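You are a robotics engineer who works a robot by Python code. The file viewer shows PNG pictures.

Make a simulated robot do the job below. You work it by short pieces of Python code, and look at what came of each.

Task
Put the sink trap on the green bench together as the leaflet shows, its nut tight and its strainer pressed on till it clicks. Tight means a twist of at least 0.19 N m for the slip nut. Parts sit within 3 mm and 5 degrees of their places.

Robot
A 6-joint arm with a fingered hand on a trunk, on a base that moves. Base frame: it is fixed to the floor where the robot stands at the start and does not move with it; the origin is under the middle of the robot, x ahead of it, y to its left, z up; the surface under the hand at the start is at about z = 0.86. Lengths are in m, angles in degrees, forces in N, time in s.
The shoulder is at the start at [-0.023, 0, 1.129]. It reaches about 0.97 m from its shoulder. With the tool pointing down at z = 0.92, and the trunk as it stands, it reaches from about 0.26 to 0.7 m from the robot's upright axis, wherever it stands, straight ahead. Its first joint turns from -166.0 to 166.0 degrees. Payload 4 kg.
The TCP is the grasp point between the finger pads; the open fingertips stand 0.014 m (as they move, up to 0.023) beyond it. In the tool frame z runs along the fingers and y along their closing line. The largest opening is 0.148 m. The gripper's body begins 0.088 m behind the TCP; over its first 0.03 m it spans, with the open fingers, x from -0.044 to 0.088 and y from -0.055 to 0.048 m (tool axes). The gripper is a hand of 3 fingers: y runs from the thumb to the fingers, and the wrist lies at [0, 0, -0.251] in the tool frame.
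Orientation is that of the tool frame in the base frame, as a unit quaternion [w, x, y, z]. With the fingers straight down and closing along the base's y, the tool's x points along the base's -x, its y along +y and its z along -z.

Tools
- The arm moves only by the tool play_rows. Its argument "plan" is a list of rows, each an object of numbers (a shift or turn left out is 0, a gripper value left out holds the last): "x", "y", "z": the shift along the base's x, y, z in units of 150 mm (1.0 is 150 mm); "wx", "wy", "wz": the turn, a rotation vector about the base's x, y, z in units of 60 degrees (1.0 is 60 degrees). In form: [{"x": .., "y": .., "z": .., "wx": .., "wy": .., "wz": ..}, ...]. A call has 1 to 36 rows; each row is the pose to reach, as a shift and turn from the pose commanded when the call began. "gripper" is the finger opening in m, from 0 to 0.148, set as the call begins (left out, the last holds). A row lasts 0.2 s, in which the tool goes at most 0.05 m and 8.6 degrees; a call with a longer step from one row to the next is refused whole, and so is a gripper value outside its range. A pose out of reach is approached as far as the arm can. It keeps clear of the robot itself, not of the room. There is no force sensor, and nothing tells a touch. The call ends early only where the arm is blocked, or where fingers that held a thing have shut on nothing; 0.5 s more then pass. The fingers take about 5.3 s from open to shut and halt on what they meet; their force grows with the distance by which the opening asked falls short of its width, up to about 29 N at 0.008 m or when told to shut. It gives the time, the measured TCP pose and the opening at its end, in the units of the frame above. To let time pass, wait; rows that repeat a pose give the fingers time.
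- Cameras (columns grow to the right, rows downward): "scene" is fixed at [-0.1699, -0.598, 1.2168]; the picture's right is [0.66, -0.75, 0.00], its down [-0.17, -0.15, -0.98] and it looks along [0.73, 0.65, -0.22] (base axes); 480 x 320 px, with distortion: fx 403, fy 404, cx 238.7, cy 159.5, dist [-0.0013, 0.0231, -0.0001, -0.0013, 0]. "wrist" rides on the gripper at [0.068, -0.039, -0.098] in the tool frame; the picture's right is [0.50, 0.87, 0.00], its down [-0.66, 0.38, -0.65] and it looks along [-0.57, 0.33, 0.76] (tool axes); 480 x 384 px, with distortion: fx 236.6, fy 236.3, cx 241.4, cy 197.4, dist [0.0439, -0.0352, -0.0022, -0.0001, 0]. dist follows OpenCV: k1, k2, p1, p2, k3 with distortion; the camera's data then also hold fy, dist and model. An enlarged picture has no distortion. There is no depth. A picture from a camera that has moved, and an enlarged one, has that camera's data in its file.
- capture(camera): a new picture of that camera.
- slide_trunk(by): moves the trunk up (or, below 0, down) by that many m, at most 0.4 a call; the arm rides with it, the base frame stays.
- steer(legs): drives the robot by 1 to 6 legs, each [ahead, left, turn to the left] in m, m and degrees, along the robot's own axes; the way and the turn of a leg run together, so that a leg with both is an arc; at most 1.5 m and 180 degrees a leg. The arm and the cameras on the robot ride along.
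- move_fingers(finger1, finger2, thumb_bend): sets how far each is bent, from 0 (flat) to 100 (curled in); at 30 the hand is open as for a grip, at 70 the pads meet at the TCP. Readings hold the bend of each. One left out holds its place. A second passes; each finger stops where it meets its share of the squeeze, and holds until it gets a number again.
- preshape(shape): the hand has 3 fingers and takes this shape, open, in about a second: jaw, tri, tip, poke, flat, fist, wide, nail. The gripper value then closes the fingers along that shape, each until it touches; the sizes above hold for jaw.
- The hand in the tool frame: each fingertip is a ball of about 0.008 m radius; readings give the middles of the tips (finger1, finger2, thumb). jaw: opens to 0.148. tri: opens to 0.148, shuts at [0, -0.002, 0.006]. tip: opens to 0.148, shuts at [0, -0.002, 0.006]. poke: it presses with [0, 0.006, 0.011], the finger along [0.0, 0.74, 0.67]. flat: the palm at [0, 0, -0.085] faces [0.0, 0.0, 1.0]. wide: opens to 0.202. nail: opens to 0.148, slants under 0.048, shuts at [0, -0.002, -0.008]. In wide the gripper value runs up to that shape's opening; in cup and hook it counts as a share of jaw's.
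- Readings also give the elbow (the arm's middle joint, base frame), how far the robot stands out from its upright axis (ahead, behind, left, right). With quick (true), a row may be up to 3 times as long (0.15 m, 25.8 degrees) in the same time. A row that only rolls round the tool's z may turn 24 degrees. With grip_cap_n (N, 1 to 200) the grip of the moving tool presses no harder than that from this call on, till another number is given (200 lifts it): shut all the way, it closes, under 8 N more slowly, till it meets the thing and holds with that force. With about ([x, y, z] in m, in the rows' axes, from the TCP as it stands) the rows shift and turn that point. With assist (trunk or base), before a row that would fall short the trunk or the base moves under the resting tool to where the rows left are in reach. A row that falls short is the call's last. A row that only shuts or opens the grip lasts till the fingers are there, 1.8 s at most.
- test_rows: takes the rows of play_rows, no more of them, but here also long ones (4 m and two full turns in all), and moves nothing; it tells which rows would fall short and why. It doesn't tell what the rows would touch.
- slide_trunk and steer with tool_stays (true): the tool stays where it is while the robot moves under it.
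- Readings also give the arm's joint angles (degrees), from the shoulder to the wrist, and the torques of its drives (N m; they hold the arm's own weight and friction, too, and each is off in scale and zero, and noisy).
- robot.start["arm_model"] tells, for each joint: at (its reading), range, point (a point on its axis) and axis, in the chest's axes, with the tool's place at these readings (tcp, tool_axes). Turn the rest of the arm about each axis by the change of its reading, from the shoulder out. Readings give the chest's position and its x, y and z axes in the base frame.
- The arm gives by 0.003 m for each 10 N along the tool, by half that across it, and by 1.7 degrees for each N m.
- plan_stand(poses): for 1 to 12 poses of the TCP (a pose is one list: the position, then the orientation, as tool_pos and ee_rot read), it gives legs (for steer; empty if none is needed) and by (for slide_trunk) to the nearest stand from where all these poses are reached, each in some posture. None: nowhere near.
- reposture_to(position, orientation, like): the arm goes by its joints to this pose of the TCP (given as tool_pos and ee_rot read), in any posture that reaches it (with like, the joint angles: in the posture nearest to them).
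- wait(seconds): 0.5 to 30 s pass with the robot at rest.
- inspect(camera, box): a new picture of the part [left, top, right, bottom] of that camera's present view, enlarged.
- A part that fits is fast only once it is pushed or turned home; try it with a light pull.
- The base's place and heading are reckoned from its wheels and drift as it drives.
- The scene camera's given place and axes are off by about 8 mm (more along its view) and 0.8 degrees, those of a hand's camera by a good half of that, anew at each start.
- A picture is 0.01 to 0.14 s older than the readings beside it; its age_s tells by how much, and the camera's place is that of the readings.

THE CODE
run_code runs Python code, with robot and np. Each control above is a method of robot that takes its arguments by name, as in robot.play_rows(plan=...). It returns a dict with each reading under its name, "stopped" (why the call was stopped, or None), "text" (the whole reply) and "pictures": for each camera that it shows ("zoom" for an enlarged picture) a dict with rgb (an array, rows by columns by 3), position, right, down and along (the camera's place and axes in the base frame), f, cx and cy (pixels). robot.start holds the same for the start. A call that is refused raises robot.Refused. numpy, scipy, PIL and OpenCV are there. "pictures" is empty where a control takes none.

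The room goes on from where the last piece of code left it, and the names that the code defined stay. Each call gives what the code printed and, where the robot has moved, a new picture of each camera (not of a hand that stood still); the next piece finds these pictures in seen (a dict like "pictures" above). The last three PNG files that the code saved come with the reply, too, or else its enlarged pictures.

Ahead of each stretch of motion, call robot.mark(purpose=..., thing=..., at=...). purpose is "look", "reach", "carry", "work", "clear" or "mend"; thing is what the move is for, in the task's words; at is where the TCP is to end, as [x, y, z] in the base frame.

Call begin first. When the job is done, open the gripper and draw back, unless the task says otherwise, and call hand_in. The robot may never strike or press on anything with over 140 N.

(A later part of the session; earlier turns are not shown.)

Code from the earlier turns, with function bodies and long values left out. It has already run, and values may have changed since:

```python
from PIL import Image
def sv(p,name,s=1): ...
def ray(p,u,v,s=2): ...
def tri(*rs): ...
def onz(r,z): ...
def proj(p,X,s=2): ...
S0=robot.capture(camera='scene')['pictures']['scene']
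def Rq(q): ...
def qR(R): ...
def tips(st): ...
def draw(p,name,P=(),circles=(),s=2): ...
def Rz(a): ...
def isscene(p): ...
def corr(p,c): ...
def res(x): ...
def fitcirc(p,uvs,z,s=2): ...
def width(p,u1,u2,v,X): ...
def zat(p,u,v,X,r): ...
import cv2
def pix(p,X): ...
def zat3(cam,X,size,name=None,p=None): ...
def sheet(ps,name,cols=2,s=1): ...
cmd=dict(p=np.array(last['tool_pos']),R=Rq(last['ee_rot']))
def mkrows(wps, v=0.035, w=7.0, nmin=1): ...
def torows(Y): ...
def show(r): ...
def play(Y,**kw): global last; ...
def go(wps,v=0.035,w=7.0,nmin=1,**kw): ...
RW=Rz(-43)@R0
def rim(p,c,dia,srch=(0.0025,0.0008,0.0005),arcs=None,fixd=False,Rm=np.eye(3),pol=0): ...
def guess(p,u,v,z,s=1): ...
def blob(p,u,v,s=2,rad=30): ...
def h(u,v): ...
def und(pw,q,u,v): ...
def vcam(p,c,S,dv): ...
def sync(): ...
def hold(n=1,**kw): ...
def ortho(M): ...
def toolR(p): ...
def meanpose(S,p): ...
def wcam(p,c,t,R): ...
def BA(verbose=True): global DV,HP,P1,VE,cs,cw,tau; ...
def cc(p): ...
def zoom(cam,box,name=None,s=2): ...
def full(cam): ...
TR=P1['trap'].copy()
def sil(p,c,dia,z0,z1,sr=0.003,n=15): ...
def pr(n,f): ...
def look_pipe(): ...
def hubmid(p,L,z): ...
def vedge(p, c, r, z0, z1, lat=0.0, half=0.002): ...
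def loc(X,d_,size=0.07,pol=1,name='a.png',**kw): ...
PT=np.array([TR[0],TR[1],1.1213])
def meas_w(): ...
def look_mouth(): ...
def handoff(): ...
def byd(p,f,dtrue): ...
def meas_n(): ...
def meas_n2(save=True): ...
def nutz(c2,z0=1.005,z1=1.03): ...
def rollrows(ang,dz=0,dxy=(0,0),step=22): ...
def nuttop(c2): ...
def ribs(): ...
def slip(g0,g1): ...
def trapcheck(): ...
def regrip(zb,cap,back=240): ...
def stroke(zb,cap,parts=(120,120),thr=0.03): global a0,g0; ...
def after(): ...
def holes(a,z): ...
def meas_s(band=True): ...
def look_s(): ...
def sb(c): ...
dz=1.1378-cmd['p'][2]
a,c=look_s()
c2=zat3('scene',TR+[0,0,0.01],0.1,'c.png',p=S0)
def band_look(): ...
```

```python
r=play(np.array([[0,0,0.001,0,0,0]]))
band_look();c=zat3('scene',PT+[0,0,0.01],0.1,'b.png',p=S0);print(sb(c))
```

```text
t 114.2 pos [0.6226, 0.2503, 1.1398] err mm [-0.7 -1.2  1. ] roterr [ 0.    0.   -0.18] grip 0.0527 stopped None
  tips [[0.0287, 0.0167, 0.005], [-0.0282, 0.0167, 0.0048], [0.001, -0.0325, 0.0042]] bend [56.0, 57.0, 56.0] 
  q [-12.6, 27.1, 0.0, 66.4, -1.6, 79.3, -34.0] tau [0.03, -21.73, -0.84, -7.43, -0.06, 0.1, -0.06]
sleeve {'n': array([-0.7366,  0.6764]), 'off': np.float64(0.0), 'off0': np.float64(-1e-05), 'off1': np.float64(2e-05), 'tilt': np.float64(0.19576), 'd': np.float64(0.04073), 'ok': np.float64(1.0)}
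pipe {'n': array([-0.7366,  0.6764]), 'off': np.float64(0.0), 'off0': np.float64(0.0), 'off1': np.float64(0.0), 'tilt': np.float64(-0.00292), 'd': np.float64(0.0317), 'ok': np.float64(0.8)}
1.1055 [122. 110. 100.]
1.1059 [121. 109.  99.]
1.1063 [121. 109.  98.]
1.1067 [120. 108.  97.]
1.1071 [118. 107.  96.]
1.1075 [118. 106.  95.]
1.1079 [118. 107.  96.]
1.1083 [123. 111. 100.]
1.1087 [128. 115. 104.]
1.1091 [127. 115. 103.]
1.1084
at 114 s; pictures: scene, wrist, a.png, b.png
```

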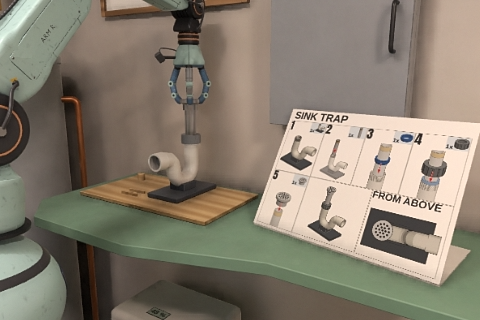

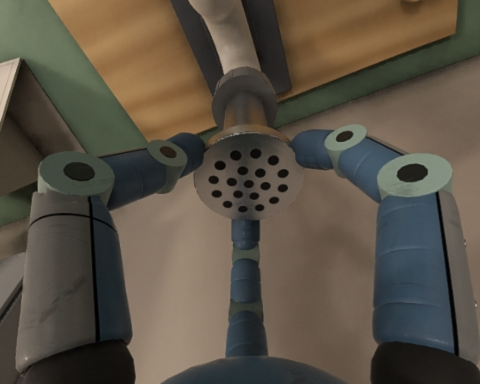

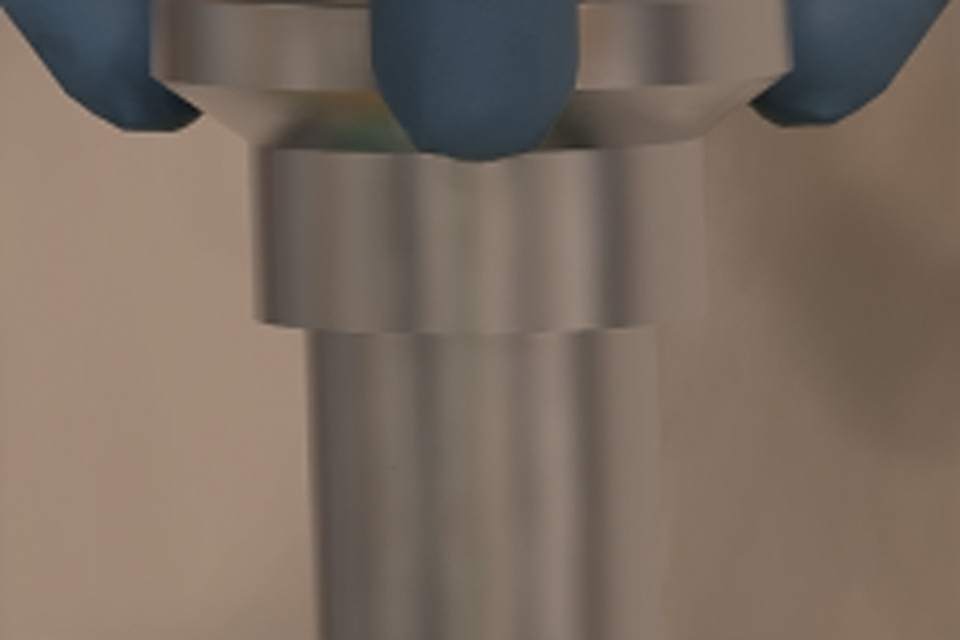

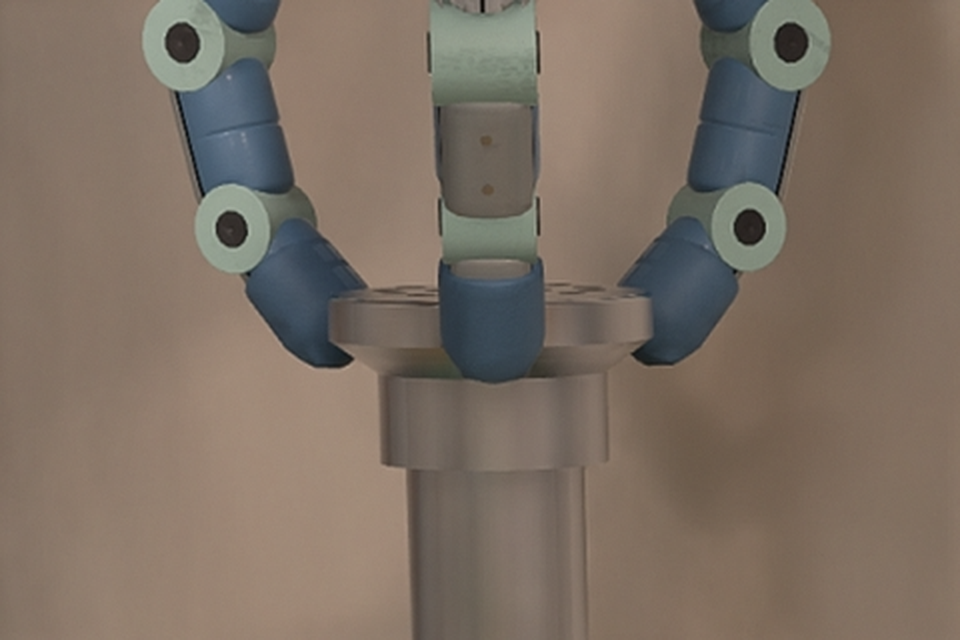

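```python
dz=1.1295-cmd['p'][2]
r=play(np.array([[0,0,dz*k,0,0,0] for k in (0.3,0.6,0.85,1.0)]))
c=zat3('scene',PT+[0,0,0.01],0.1,'c.png',p=S0);print(sb(c))
LP=np.array([P1[k] for k in ('L1','L2','L3','L4')]);o=LP.mean(0);nL=np.linalg.svd(LP-o)[2][2]
ex=LP[1]-LP[0];ex-=nL*(ex@nL);ex/=np.linalg.norm(ex);ey=np.cross(nL,ex);ey*=-np.sign(ey[2])
def rect(box,name,res=0.00012,W=700,H=1000):
    p=zoom('scene',box);q=cc(p);oo,d=ray(q,240,160,1);X0=oo+d*((o-oo)@nL)/(d@nL)
    jj,ii=np.meshgrid(np.arange(W)-W/2,np.arange(H)-H/2);X=X0+res*(jj[...,None]*ex+ii[...,None]*ey)
    uv=proj(q,X.reshape(-1,3),1).reshape(H,W,2).astype('float32');im=cv2.remap(np.asarray(p['rgb']).astype('uint8'),uv[...,0],uv[...,1],cv2.INTER_CUBIC);Image.fromarray(im).save(name)
rect([336,138,420,194],'a.png');rect([280,180,376,244],'b.png')
```

```text
t 115.2 pos [0.6214, 0.2496, 1.1362] err mm [-1.9 -1.9  6.7] roterr [ 0.13 -0.3  -0.18] grip 0.0529 stopped None
  tips [[0.0287, 0.0167, 0.005], [-0.0282, 0.0167, 0.0048], [0.001, -0.0325, 0.0042]] bend [56.0, 57.0, 56.0] 
  q [-12.5, 27.0, 0.0, 67.3, -1.5, 78.2, -34.1] tau [0.07, -13.15, -0.83, -2.48, 0.19, 0.11, -0.11]
1.1053
at 115 s; pictures: scene, wrist, c.png, a.png, b.png
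```

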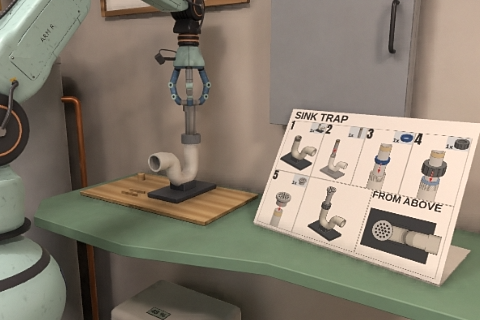

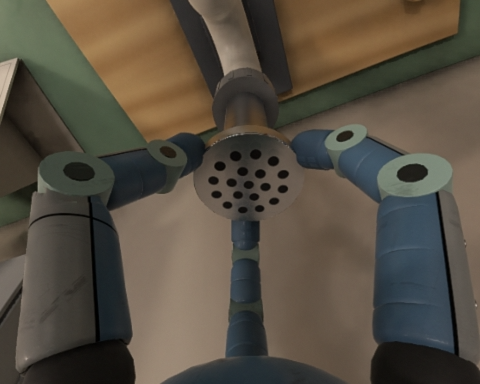

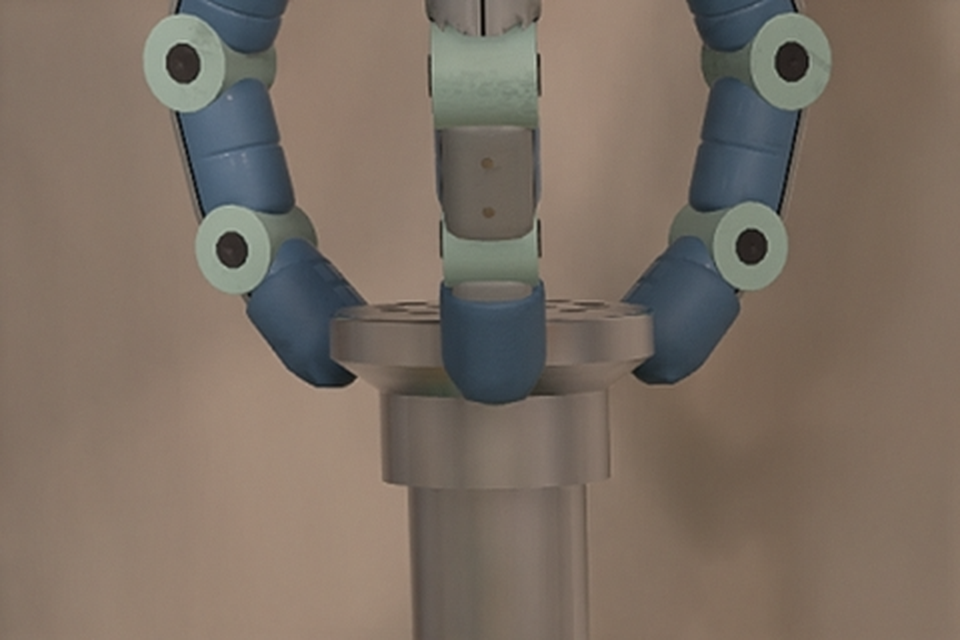

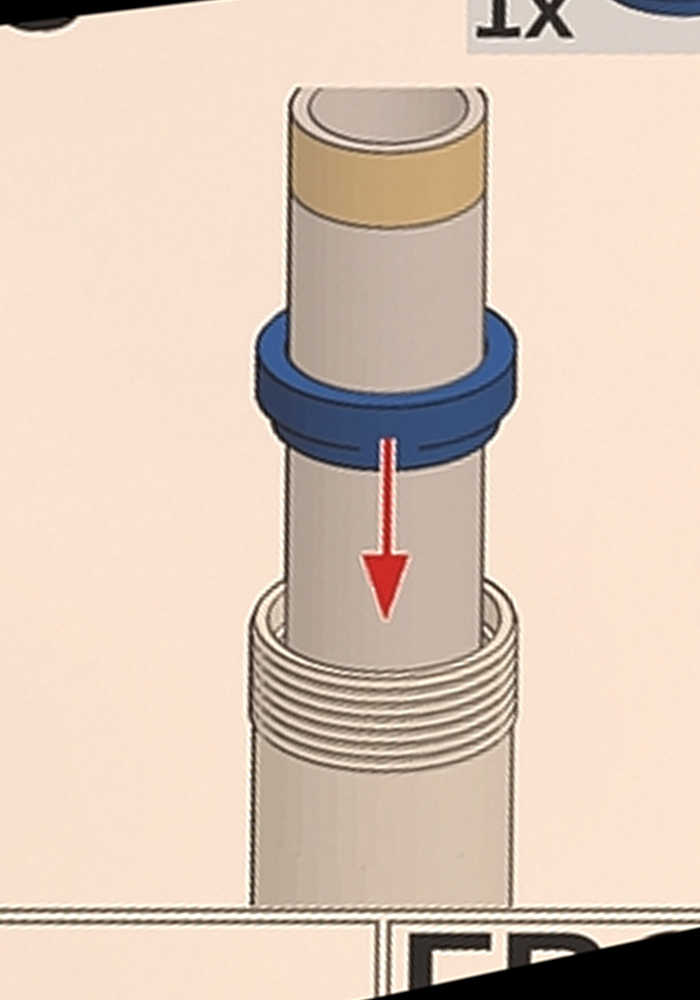

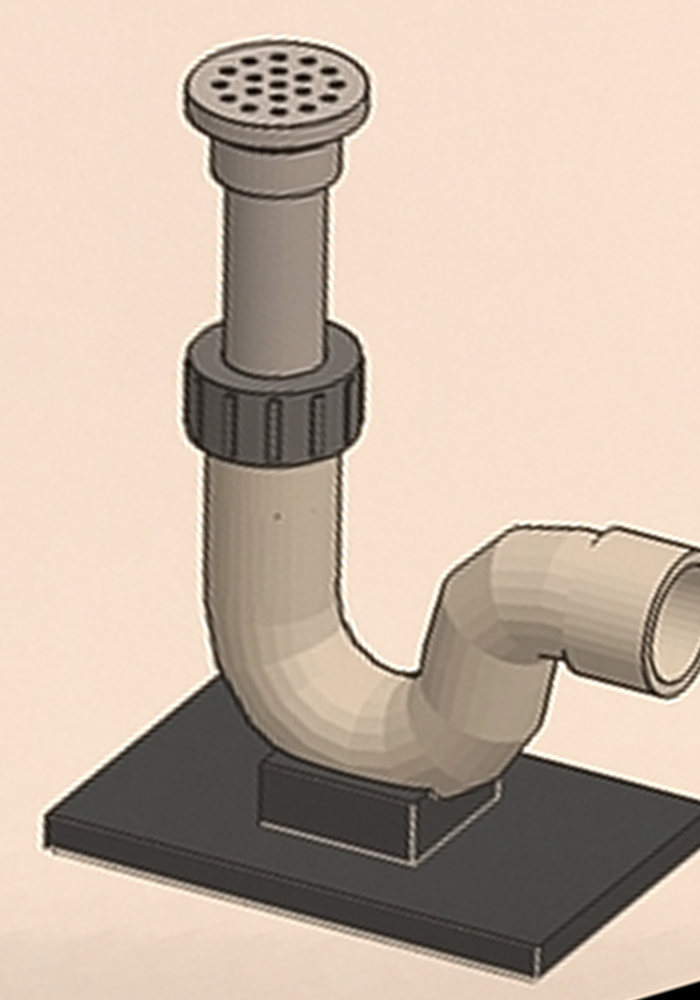

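```python
XY=cmd['p'][:2].copy()
robot.mark(purpose='clear',thing='strainer',at=[0.50,0.25,1.20])
r=go([([*XY,1.1355],RW)],nmin=3,gripper=0.085)
r=go([([*XY,1.165],RW),([0.59,0.251,1.195],RW),([0.50,0.25,1.20],RW)],v=0.025)
c=zat3('scene',PT+[0,0,0.01],0.1,p=S0);c2=zat3('scene',TR+[0,0,0.01],0.1,p=S0);print(sb(c),nuttop(c2))
c3=zat3('scene',TR+[0,0,0.05],0.22,'a.png',p=S0);pr('pipe',sil(c3,TR,0.0319,1.048,1.10))
zoom('scene',[70,95,265,225],'b.png')
a=zat3('wrist',[TR[0],TR[1],1.1353],0.1,'c.png');holes(a,1.1354);
```

```text
t 116.3 pos [0.6234, 0.2506, 1.1365] err mm [ 0.1 -0.9  1. ] roterr [ 0.    0.   -0.28] grip 0.0847 stopped None
  tips [[0.0445, 0.0247, 0.0062], [-0.045, 0.0246, 0.0061], [0.0007, -0.0511, 0.006]] bend [47.0, 47.0, 47.0] 
  q [-12.5, 27.2, 0.0, 66.7, -1.6, 78.8, -34.0] tau [-0.5, -20.04, -0.86, -7.06, -0.09, 0.17, -0.03]
t 118.4 pos [0.4987, 0.2486, 1.1996] err mm [-1.3 -1.4 -0.4] roterr [ 0.02 -0.26 -0.28] grip 0.0846 stopped None
  tips [[0.0435, 0.0253, 0.0067], [-0.0435, 0.0259, 0.0063], [-0.0006, -0.0504, 0.0052]] bend [47.0, 47.0, 47.0] 
  q [-16.2, 6.0, 0.0, 89.0, -2.1, 77.8, -30.2] tau [0.6, -14.36, -0.84, -6.67, -0.01, 0.12, -0.1]
1.1053 [1.0124, 1.0124]
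pipe {'n': array([-0.7366,  0.6764]), 'off': np.float64(-0.00042), 'off0': np.float64(-0.00046), 'off1': np.float64(-0.0004), 'tilt': np.float64(0.06473), 'd': np.float64(0.0317), 'ok': np.float64(1.0)}
n 16 centre [0.6225 0.2505] yaw 7.557269155303042 scale 0.9951394040982005 rms 0.00014886190864393976 rel mm [124.08     1.2821 -63.5451]
at 118 s; pictures: scene, wrist, a.png, b.png, c.png
```

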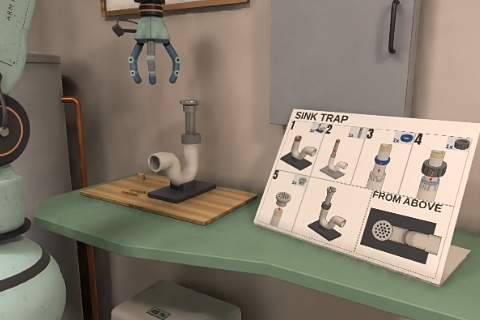

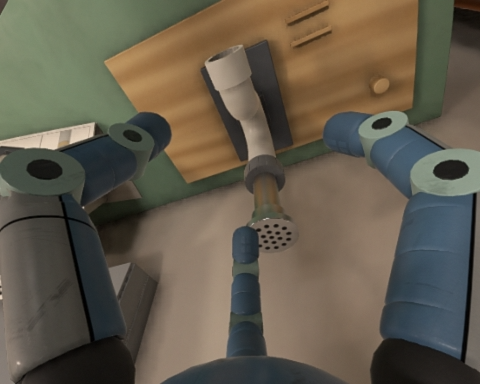

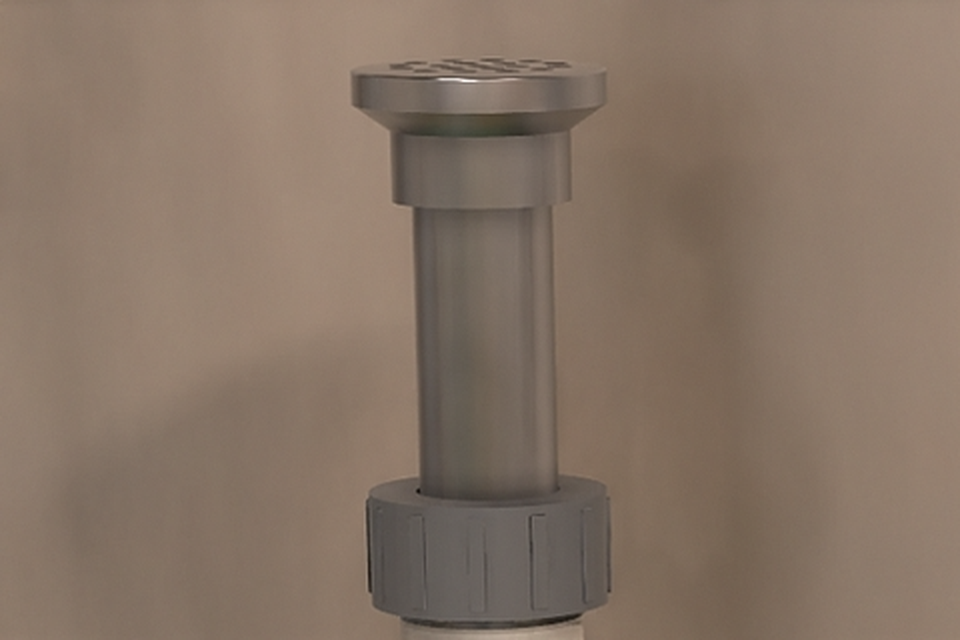

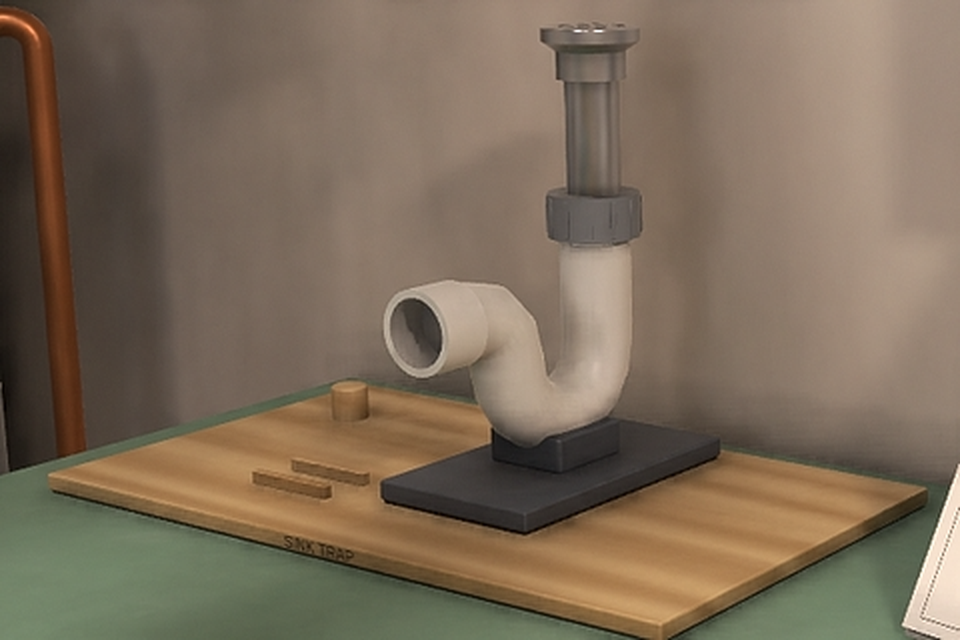

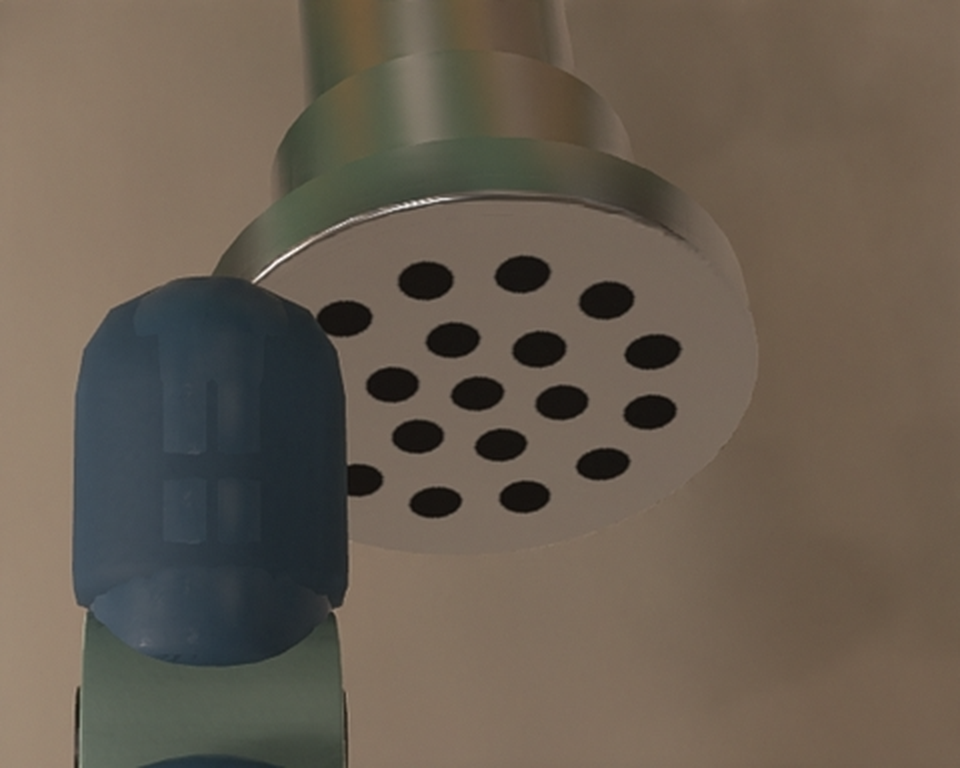

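Request:
hand_in()

```text
Handed in.
```

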